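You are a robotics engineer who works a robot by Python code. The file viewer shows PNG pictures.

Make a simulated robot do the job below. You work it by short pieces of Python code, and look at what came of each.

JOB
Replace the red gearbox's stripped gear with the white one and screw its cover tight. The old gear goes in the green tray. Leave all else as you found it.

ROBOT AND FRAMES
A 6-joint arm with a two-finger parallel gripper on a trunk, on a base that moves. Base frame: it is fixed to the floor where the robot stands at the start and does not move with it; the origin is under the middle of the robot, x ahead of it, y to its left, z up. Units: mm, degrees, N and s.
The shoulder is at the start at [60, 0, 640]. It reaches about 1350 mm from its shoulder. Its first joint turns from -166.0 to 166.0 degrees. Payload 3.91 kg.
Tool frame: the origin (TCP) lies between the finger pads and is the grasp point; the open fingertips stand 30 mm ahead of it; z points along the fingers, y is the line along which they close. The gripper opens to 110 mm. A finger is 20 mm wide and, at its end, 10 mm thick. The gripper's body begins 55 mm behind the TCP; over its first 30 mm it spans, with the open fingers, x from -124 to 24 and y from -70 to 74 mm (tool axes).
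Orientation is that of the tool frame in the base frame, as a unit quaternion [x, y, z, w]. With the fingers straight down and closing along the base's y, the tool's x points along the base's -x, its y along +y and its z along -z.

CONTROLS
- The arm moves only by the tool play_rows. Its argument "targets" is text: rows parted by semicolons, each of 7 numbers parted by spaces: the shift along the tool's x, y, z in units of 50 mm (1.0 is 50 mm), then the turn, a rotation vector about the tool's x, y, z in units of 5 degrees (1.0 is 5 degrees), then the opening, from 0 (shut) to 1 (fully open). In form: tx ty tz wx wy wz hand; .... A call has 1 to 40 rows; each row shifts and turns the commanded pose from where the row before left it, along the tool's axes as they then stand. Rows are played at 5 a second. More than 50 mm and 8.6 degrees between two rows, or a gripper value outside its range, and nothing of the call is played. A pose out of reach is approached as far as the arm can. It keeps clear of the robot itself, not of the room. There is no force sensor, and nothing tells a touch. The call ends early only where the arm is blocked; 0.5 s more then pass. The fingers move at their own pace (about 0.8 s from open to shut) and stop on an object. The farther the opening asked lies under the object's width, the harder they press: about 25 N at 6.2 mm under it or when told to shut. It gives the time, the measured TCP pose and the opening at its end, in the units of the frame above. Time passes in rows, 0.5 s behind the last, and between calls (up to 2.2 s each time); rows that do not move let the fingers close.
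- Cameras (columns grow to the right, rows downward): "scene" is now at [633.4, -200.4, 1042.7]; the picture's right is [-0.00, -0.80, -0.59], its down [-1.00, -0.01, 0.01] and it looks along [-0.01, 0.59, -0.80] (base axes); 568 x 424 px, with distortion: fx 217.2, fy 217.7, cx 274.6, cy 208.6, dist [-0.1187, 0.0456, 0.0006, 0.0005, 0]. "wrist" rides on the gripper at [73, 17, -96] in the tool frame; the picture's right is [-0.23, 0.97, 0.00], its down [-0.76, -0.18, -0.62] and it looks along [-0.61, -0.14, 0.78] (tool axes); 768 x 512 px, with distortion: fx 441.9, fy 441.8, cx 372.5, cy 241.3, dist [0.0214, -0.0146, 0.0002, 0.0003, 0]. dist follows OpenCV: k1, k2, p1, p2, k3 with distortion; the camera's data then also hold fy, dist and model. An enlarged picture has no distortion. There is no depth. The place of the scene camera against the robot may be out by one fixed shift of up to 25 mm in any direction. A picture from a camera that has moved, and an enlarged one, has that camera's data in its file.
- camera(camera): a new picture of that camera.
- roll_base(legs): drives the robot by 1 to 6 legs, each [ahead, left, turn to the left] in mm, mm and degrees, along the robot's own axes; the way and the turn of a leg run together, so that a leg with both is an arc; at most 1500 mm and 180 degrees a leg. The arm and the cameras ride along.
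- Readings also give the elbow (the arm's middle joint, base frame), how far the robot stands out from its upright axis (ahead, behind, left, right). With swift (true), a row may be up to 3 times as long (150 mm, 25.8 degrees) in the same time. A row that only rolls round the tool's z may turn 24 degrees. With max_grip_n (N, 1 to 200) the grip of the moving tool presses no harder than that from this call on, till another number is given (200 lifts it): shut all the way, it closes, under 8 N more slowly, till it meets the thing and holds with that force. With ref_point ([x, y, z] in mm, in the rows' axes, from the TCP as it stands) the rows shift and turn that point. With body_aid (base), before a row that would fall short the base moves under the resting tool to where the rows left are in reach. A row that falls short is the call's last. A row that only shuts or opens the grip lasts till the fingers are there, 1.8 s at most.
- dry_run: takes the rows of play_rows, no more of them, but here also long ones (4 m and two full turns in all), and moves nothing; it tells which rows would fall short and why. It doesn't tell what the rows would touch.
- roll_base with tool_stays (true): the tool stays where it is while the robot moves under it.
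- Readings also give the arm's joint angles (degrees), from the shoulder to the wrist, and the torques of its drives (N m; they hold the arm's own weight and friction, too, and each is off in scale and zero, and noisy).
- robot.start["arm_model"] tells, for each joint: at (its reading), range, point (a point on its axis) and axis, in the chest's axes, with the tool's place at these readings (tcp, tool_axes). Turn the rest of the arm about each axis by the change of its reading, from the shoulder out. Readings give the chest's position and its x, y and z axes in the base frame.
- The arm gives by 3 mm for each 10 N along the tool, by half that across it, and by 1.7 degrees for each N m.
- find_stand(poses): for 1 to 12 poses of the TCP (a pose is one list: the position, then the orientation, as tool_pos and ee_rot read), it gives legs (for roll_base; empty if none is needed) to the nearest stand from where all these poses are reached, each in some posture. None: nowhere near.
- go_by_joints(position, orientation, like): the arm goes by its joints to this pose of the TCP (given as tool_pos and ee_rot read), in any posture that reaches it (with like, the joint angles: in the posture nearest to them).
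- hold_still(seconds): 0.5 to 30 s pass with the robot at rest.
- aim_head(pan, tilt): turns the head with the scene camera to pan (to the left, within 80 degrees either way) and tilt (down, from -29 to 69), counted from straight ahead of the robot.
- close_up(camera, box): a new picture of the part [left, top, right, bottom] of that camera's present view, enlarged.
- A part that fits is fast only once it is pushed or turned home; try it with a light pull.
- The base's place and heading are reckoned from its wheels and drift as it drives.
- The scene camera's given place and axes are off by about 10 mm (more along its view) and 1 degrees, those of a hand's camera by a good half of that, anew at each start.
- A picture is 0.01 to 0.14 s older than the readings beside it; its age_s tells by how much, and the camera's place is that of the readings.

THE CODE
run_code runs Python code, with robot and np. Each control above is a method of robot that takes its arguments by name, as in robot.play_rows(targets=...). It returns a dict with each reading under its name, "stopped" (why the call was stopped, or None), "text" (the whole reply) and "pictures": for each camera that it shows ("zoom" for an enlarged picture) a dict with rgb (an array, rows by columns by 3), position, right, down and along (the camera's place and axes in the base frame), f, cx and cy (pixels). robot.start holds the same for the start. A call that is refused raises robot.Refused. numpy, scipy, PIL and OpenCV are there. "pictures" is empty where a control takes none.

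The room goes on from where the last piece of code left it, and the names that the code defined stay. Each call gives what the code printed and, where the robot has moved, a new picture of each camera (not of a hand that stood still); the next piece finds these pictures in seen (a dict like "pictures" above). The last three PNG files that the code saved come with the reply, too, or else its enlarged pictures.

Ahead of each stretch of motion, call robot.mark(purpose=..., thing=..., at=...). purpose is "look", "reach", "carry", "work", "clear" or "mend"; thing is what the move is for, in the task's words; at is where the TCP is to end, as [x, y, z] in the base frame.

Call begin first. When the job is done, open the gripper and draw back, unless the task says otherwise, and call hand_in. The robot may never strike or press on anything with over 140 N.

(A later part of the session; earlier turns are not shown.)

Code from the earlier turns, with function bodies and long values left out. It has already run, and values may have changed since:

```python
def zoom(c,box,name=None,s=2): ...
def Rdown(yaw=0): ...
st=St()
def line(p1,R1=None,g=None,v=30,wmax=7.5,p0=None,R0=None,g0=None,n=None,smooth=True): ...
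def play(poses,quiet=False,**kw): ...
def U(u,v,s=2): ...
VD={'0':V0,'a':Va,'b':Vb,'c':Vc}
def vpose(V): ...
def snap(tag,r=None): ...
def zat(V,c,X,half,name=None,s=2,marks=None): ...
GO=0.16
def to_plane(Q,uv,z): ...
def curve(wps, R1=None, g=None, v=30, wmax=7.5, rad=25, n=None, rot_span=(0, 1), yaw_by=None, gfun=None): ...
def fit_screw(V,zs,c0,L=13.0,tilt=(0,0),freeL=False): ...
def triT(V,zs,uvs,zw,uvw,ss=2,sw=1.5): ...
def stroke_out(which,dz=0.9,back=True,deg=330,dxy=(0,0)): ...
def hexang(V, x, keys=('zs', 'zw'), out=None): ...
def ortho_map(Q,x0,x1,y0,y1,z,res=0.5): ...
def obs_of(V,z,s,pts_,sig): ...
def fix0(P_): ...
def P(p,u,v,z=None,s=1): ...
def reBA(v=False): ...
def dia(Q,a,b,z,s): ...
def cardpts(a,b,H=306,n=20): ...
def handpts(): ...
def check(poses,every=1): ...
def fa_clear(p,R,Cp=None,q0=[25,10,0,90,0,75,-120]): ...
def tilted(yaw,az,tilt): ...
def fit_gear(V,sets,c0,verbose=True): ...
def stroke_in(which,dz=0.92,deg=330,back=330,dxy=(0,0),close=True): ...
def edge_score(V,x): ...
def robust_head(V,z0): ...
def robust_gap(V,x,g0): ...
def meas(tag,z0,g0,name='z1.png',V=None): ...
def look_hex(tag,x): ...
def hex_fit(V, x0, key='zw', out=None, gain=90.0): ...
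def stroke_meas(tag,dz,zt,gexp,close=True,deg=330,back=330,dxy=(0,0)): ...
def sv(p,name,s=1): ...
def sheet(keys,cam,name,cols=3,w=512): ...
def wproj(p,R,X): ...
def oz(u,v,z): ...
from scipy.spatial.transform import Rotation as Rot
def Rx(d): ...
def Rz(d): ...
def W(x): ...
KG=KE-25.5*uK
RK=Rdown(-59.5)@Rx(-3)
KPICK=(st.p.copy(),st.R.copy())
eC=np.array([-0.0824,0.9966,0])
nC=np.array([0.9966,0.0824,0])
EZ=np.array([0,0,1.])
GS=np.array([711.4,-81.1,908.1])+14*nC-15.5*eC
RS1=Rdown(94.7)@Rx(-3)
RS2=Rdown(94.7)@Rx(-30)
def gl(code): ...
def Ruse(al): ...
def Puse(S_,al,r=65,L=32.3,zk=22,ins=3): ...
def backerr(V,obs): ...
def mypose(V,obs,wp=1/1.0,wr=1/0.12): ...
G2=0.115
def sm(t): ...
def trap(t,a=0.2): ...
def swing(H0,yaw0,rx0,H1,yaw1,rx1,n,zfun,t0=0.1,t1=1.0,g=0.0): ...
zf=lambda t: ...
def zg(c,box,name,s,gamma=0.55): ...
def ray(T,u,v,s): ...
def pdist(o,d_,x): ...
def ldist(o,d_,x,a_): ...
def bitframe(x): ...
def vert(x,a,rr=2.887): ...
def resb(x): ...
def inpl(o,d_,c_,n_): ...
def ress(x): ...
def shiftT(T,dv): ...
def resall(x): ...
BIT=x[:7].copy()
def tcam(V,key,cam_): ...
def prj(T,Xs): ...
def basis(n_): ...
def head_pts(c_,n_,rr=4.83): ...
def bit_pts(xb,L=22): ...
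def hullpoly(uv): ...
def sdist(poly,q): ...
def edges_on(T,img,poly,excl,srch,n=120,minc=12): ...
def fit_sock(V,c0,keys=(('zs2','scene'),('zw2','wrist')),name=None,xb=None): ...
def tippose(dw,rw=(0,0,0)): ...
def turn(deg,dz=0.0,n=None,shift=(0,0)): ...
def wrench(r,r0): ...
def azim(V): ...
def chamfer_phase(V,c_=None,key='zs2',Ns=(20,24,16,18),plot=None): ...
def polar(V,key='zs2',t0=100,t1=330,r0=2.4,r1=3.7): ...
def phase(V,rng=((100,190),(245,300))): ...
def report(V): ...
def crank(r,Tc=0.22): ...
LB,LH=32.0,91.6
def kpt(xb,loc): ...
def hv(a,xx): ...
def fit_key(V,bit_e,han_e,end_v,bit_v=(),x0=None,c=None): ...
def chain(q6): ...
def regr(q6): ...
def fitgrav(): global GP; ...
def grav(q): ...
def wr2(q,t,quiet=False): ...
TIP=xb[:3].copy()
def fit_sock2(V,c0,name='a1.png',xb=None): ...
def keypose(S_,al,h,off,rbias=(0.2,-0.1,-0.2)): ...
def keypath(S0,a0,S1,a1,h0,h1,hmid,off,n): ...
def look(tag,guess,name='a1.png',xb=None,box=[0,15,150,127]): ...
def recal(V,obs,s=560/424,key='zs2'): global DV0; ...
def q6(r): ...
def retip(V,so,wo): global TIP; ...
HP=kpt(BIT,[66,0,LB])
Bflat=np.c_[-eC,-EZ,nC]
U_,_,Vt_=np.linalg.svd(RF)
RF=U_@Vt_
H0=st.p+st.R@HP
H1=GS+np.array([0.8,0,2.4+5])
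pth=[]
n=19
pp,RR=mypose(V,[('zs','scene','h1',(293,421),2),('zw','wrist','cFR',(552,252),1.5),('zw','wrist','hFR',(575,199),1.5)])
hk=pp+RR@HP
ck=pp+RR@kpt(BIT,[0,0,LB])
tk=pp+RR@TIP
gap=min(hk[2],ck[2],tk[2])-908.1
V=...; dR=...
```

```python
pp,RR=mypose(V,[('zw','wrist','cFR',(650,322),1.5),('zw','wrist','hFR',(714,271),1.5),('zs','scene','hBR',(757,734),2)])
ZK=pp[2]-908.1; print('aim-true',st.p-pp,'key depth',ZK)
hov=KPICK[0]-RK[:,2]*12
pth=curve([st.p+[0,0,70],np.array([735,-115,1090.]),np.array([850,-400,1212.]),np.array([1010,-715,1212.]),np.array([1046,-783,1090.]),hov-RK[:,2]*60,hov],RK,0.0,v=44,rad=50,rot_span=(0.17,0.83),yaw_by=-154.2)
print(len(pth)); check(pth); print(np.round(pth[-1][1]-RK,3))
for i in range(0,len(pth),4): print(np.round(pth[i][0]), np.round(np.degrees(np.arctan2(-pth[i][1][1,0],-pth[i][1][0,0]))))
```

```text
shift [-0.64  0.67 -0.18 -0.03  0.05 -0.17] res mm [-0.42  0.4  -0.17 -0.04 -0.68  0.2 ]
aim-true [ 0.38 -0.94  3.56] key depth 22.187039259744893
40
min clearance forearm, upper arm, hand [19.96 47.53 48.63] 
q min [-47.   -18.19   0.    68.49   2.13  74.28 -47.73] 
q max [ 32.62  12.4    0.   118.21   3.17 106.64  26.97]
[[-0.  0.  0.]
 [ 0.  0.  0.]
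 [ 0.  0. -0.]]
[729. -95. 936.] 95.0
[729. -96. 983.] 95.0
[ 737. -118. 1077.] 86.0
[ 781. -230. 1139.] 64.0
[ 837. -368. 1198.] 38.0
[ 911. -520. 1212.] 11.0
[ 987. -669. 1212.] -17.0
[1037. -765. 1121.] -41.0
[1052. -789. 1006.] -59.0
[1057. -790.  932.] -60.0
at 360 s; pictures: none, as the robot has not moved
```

```python
robot.mark(purpose='carry',thing='hex key',at=list(np.round(KPICK[0],0)))
r=play([(st.p,st.R,0.0)])
r=play(pth)
V=snap('t3')
V['zs']=zoom('scene',[34,50,534,423],'a1.png',2)
V['zw']=zoom('wrist',[260,60,680,340],'a3.png',1.5)
```

```text
t 360.9 pos [728.4, -96.1, 931.9] err [-0.2  -0.8  -1.94] rot err [0.37, -0.14, -0.01] w 4.8 q [-47.3, -14.7, 0.0, 118.7, 2.2, 77.8, -47.4] tq [1.39, -14.94, 0.32, -31.0, 0.2, -0.11, 0.2] stopped None
t 370.1 pos [1056.8, -789.1, 911.5] err [-0.94  0.81 -2.05] rot err [0.29, -0.03, -0.24] w 4.8 q [32.5, 11.7, 0.0, 92.7, 3.0, 74.1, 26.9] tq [1.27, -55.45, 0.13, -31.35, 0.15, -0.24, 0.16] stopped None
view t3 cam-based tool [1056.19 -791.14  910.49] minus cmd [-1.55 -1.23 -3.06] rot [ 0.27  0.13 -0.15]
at 370 s; pictures: scene, wrist, a1.png, a3.png
```

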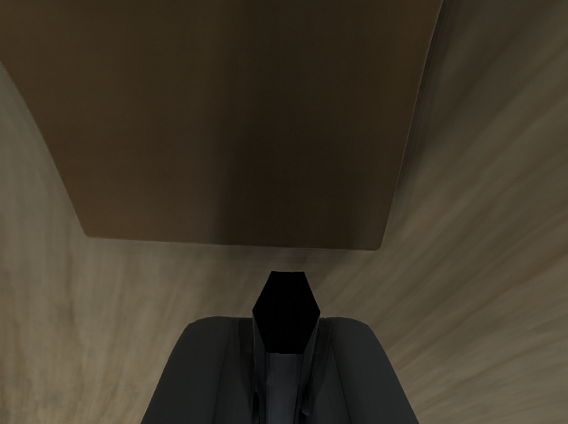

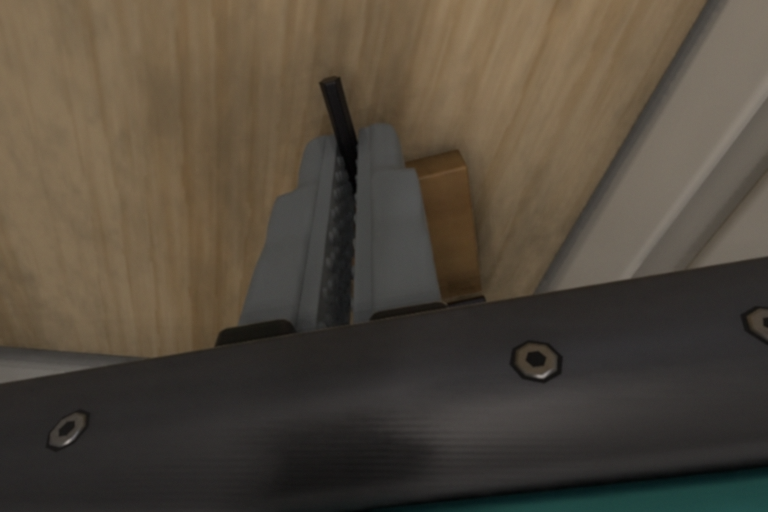

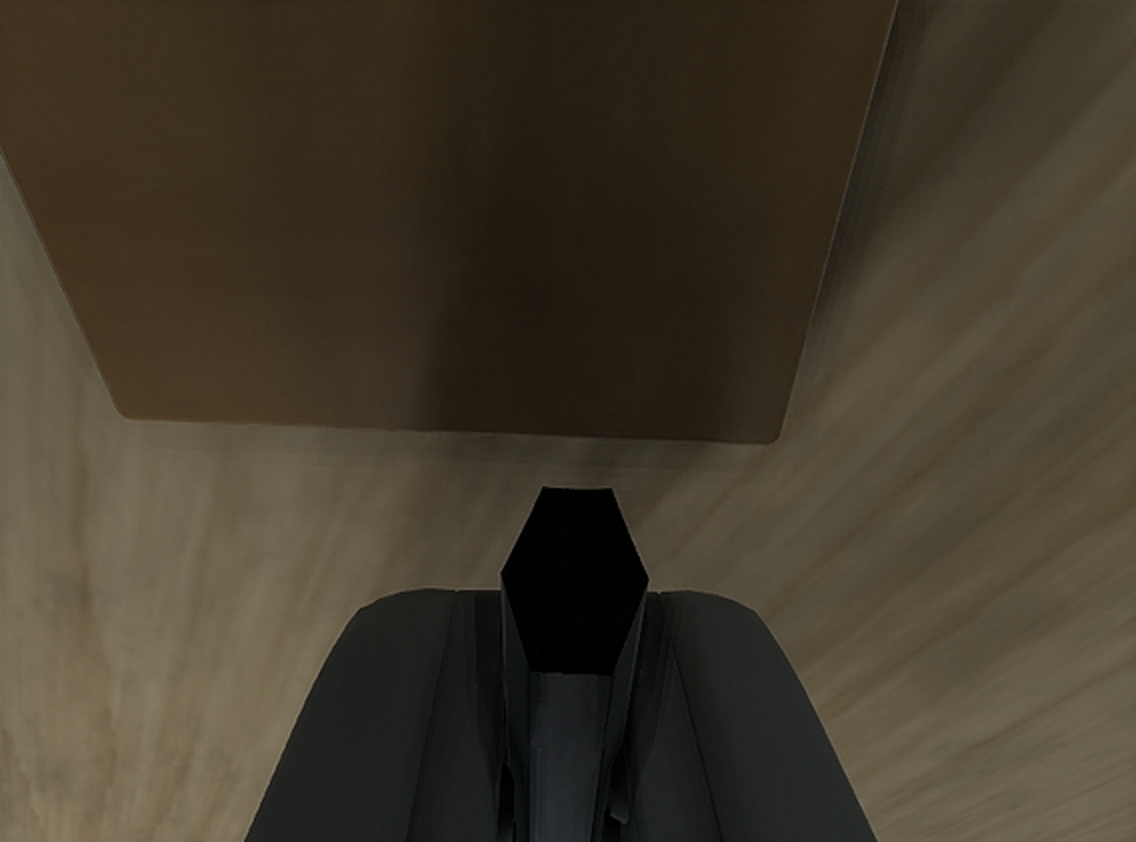

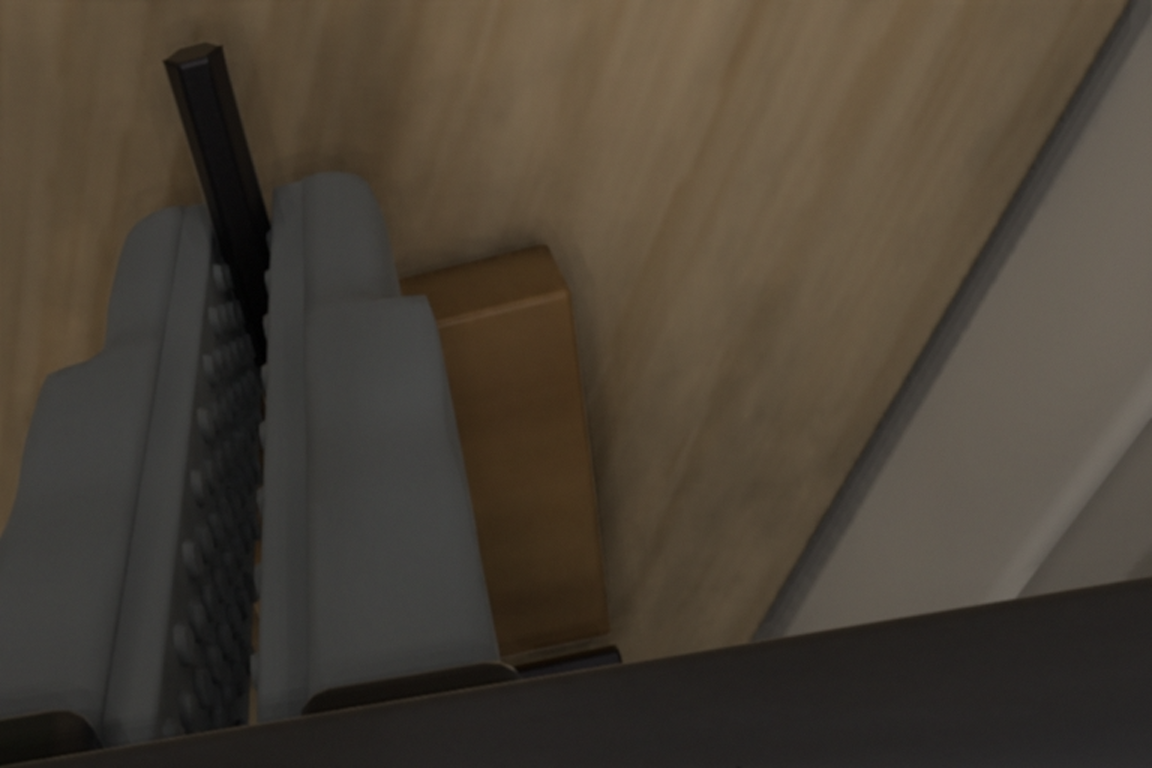

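```python
xc=triT(V,V['zs'],(125,417),V['zw'],(567,289)); Rv=vpose(V)[1]
rel=Rv@(xc-np.array([0,0,22.0])); print('corner rel. to handle',rel,'handle world',np.array([1096.3,-786.4,873.0])-rel,KG)
gap=(873.0-rel[2])-876.1; print('gap',gap)
if 9<gap<15:
    r=play(line(st.p+RK[:,2]*(gap+0.1),st.R,0.0,v=4))
    robot.mark(purpose='clear',thing='hex key',at=[1046,-783,1000])
    r=play([(st.p,st.R,GO)])
    V=snap('t4')
    V['zw']=zoom('wrist',[260,60,680,340],'a3.png',1.5)
```

```text
Traceback (most recent call last):
  File "code167", line 1, in <module>
    xc=triT(V,V['zs'],(125,417),V['zw'],(567,289)); Rv=vpose(V)[1]
  File "code42", line 4, in triT
    X,e=tri((toolcam(V,zs),*U(*uvs,ss)),(toolcam(V,zw),*U(*uvw,sw))); print('in tool',X,e); return X
        ~~~^^^^^^^^^^^^^^^^^^^^^^^^^^^^^^^^^^^^^^^^^^^^^^^^^^^^^^^^^
  File "code10", line 16, in tri
    o,d=ray(p,u,v);M=np.eye(3)-np.outer(d,d);A+=M;b+=M@o;R.append((o,M))
        ~~~^^^^^^^
TypeError: ray() missing 1 required positional argument: 's'
at 370 s; pictures: none, as the robot has not moved
```

```python
def ray(T,u,v,s=None):
    uu,vv=(u,v) if s is None else U(u,v,s)
    d_=np.asarray(T['along'])+np.asarray(T['right'])*(uu-T['cx'])/T['f']+np.asarray(T['down'])*(vv-T['cy'])/T['f']; return np.asarray(T['position'],float),d_/np.linalg.norm(d_)
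print('check',triT(VD['k2'],VD['k2']['zs'],(183,629),VD['k2']['zw'],(827,313)))
xc=triT(V,V['zs'],(125,417),V['zw'],(567,289)); Rv=vpose(V)[1]
rel=Rv@(xc-np.array([0,0,22.0])); print('corner rel. to handle',rel,'handle world',np.array([1096.3,-786.4,873.0])-rel,KG)
gap=(873.0-rel[2])-876.1; print('gap',gap)
if 10<gap<14.5:
    r=play(line(st.p+RK[:,2]*(gap+0.1),st.R,0.0,v=4))
    robot.mark(purpose='clear',thing='hex key',at=[1046,-783,1000])
    r=play([(st.p,st.R,GO)])
    V=snap('t4')
    V['zw']=zoom('wrist',[260,60,680,340],'a3.png',1.5)
```

```text
in tool [-27.49  33.89  80.8 ] [0.12, 0.12]
check [-27.49  33.89  80.8 ]
in tool [-15.72  33.34  39.92] [0.07, 0.07]
corner rel. to handle [ 37.45   3.8  -16.21] handle world [1058.85 -790.2   889.21] [1059.04 -790.97  876.1 ]
gap 13.114957564894326
t 371.5 pos [1058.1, -789.9, 897.2] err [-0.24 -0.34 -3.15] rot err [0.29, -0.03, -0.24] w 4.8 q [32.5, 12.0, 0.0, 93.7, 3.1, 72.8, 26.8] tq [1.03, -54.63, 0.4, -30.33, 0.03, -0.29, 0.23] stopped None
t 372.1 pos [1058.9, -789.7, 896.8] err [ 0.56 -0.14 -3.55] rot err [0.34, 0.07, -0.14] w 17.6 q [32.4, 12.1, 0.0, 93.6, 3.1, 72.8, 26.8] tq [1.32, -57.21, 0.45, -30.57, 0.15, -0.19, 0.14] stopped None
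view t4 cam-based tool [1057.2  -790.69  897.13] minus cmd [-1.14 -1.13 -3.22] rot [ 0.25  0.11 -0.17]
at 372 s; pictures: scene, wrist, a3.png
```

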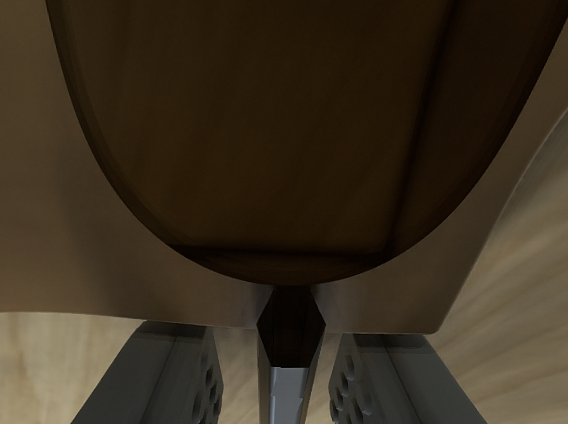

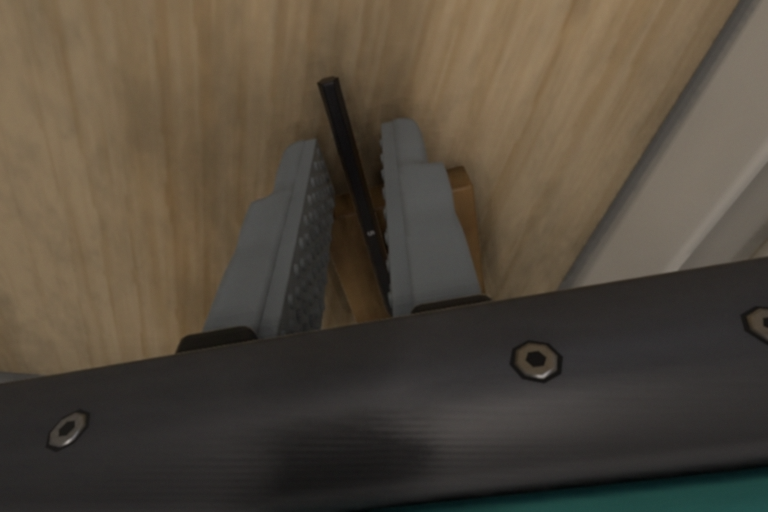

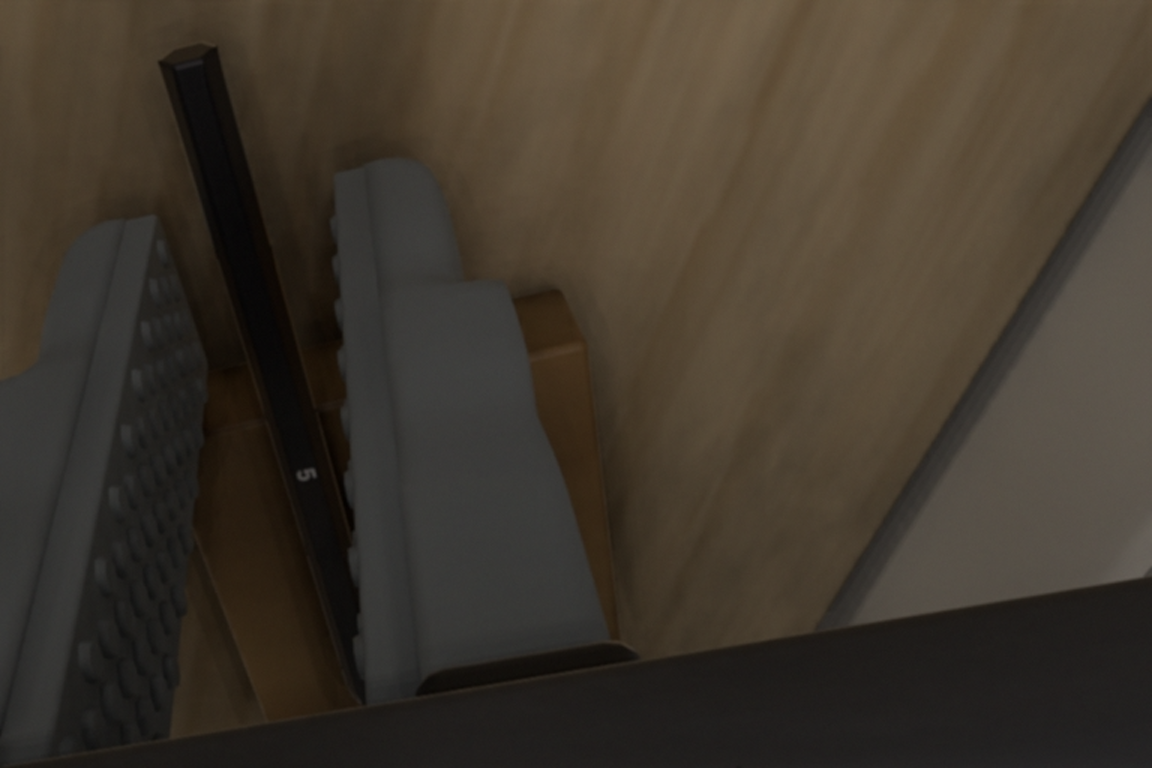

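```python
end=np.array([1005,-715,1140.])
pth=curve([st.p-RK[:,2]*90,end],Rdown(-59.5),GO,v=36,rad=45,rot_span=(0.3,1))
pth=[(p_,R_,float(GO+(1-GO)*np.clip((p_[2]-935)/130,0,1))) for p_,R_,_ in pth]
check(pth)
robot.mark(purpose='clear',thing='hex key',at=list(end))
r=play(pth)
V=snap('t5')
sv(V['scene'],'a1.png',2)
V['zs']=zat(V,'scene',np.array([1080,-815,872.]),60,'a2.png',1.5)
V['zs2']=zat(V,'scene',np.array([925,-647,865.]),60,'a3.png',1.5)
```

```text
min clearance forearm, upper arm, hand [ 16.59  47.05 134.25] 
q min [28.39  5.23  0.   77.18  0.08 73.57 26.79] 
q max [32.57 12.54  0.   92.62  2.84 97.68 31.59]
t 374.8 pos [1005.0, -716.7, 1138.6] err [ 0.  -1.7 -1.4] rot err [0.24, -0.27, 0.17] w 109.9 q [28.6, 4.6, 0.0, 77.9, 0.5, 97.4, 31.2] tq [1.51, -43.94, 0.26, -30.29, 0.11, -0.13, 0.16] stopped None
view t5 cam-based tool [1002.92 -715.94 1136.46] minus cmd [-2.08 -0.94 -3.54] rot [ 0.43 -0.11  0.07]
at 375 s; pictures: scene, wrist, a1.png, a2.png, a3.png
```

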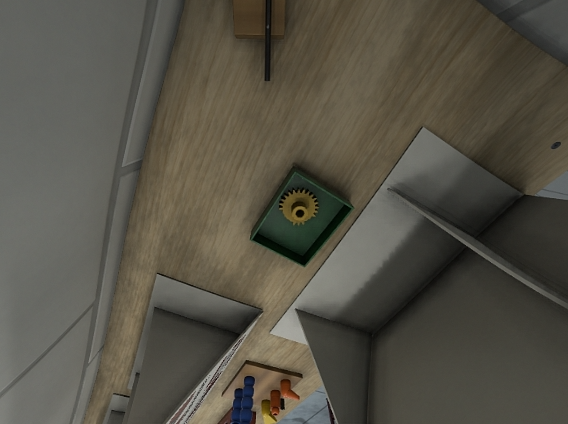

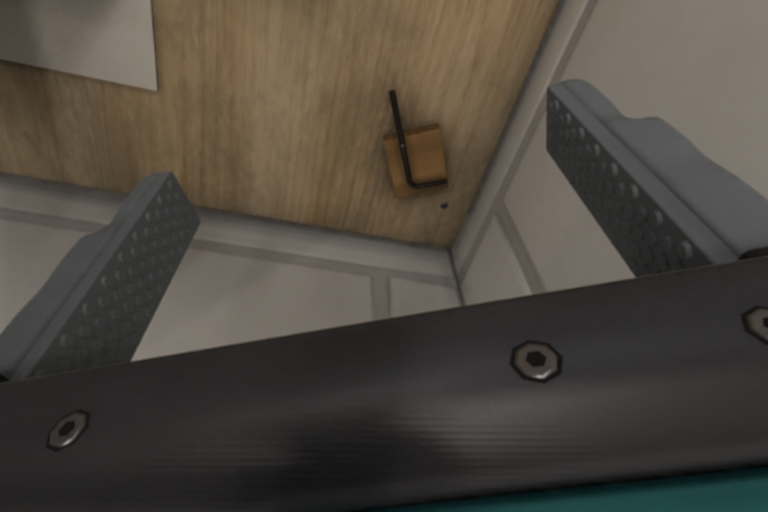

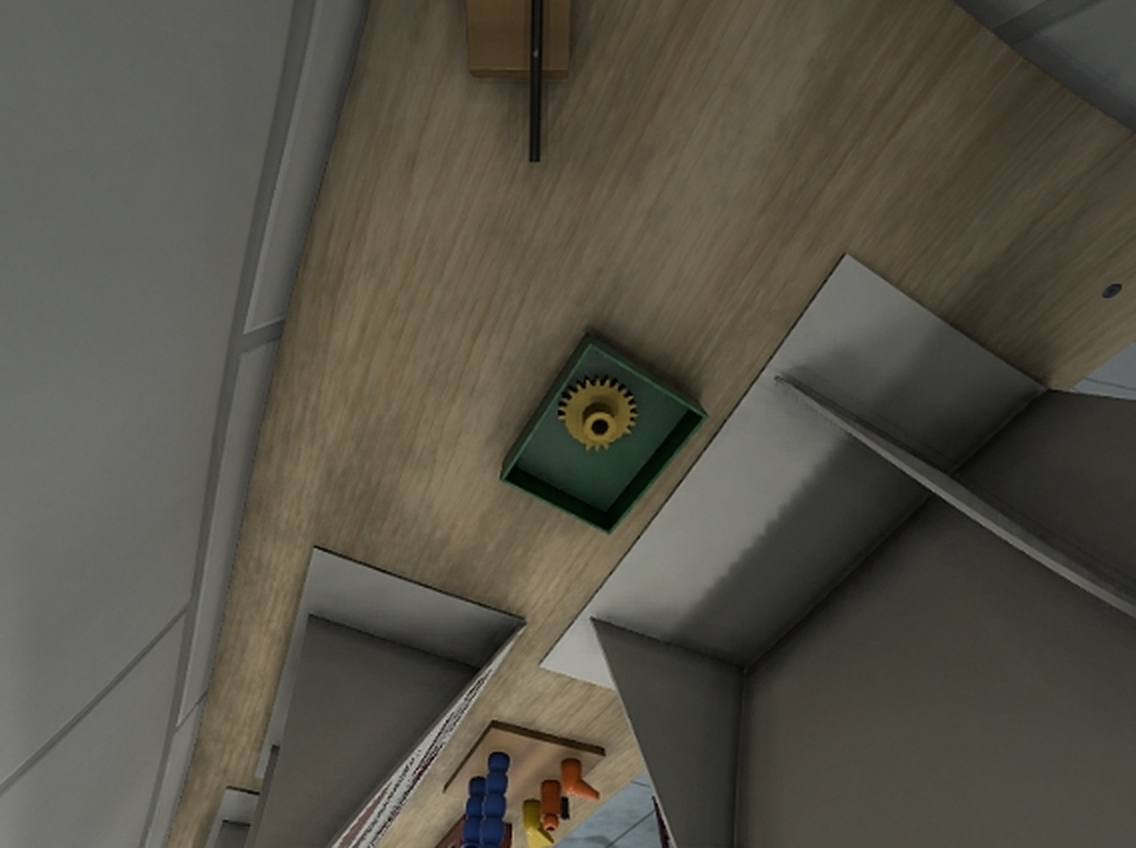

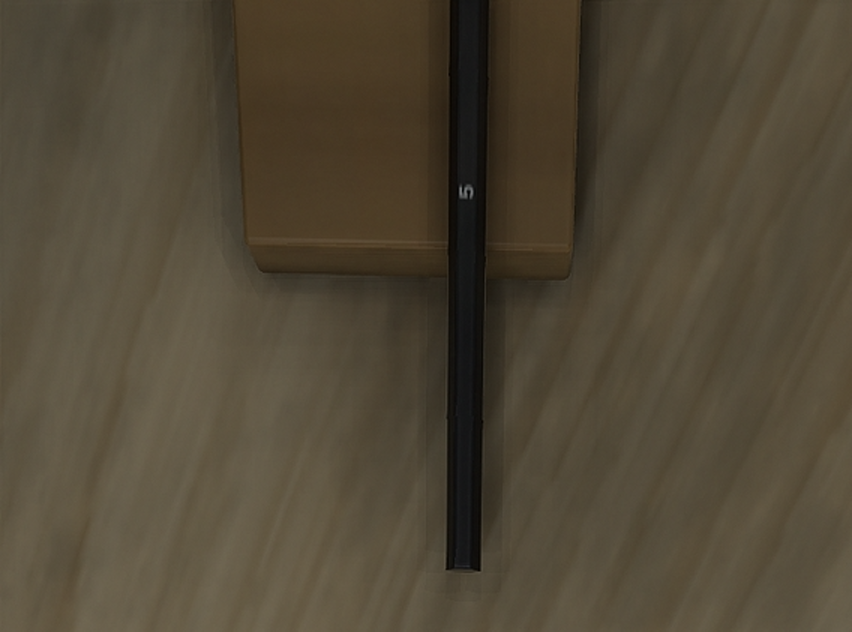

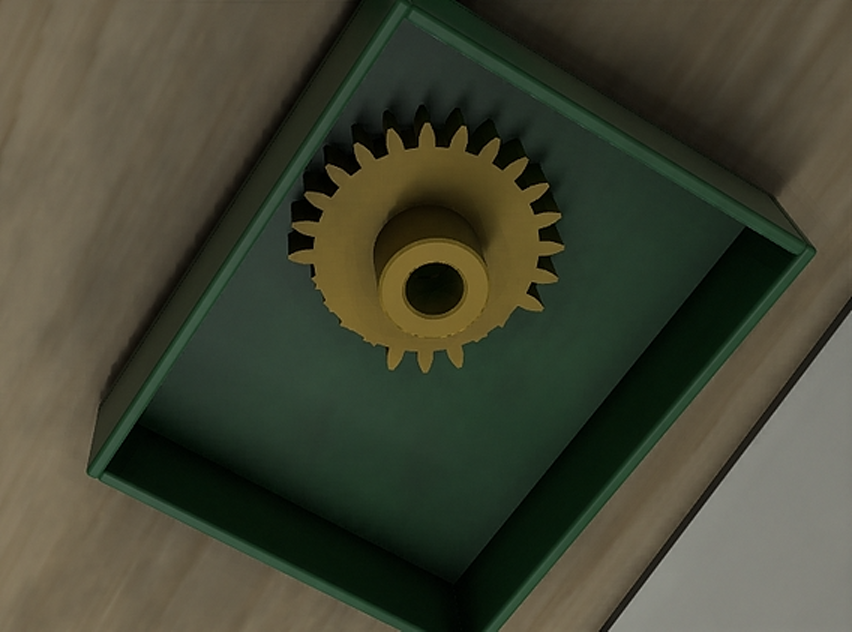

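Request:
hand_in()

```text
Handed in.
```

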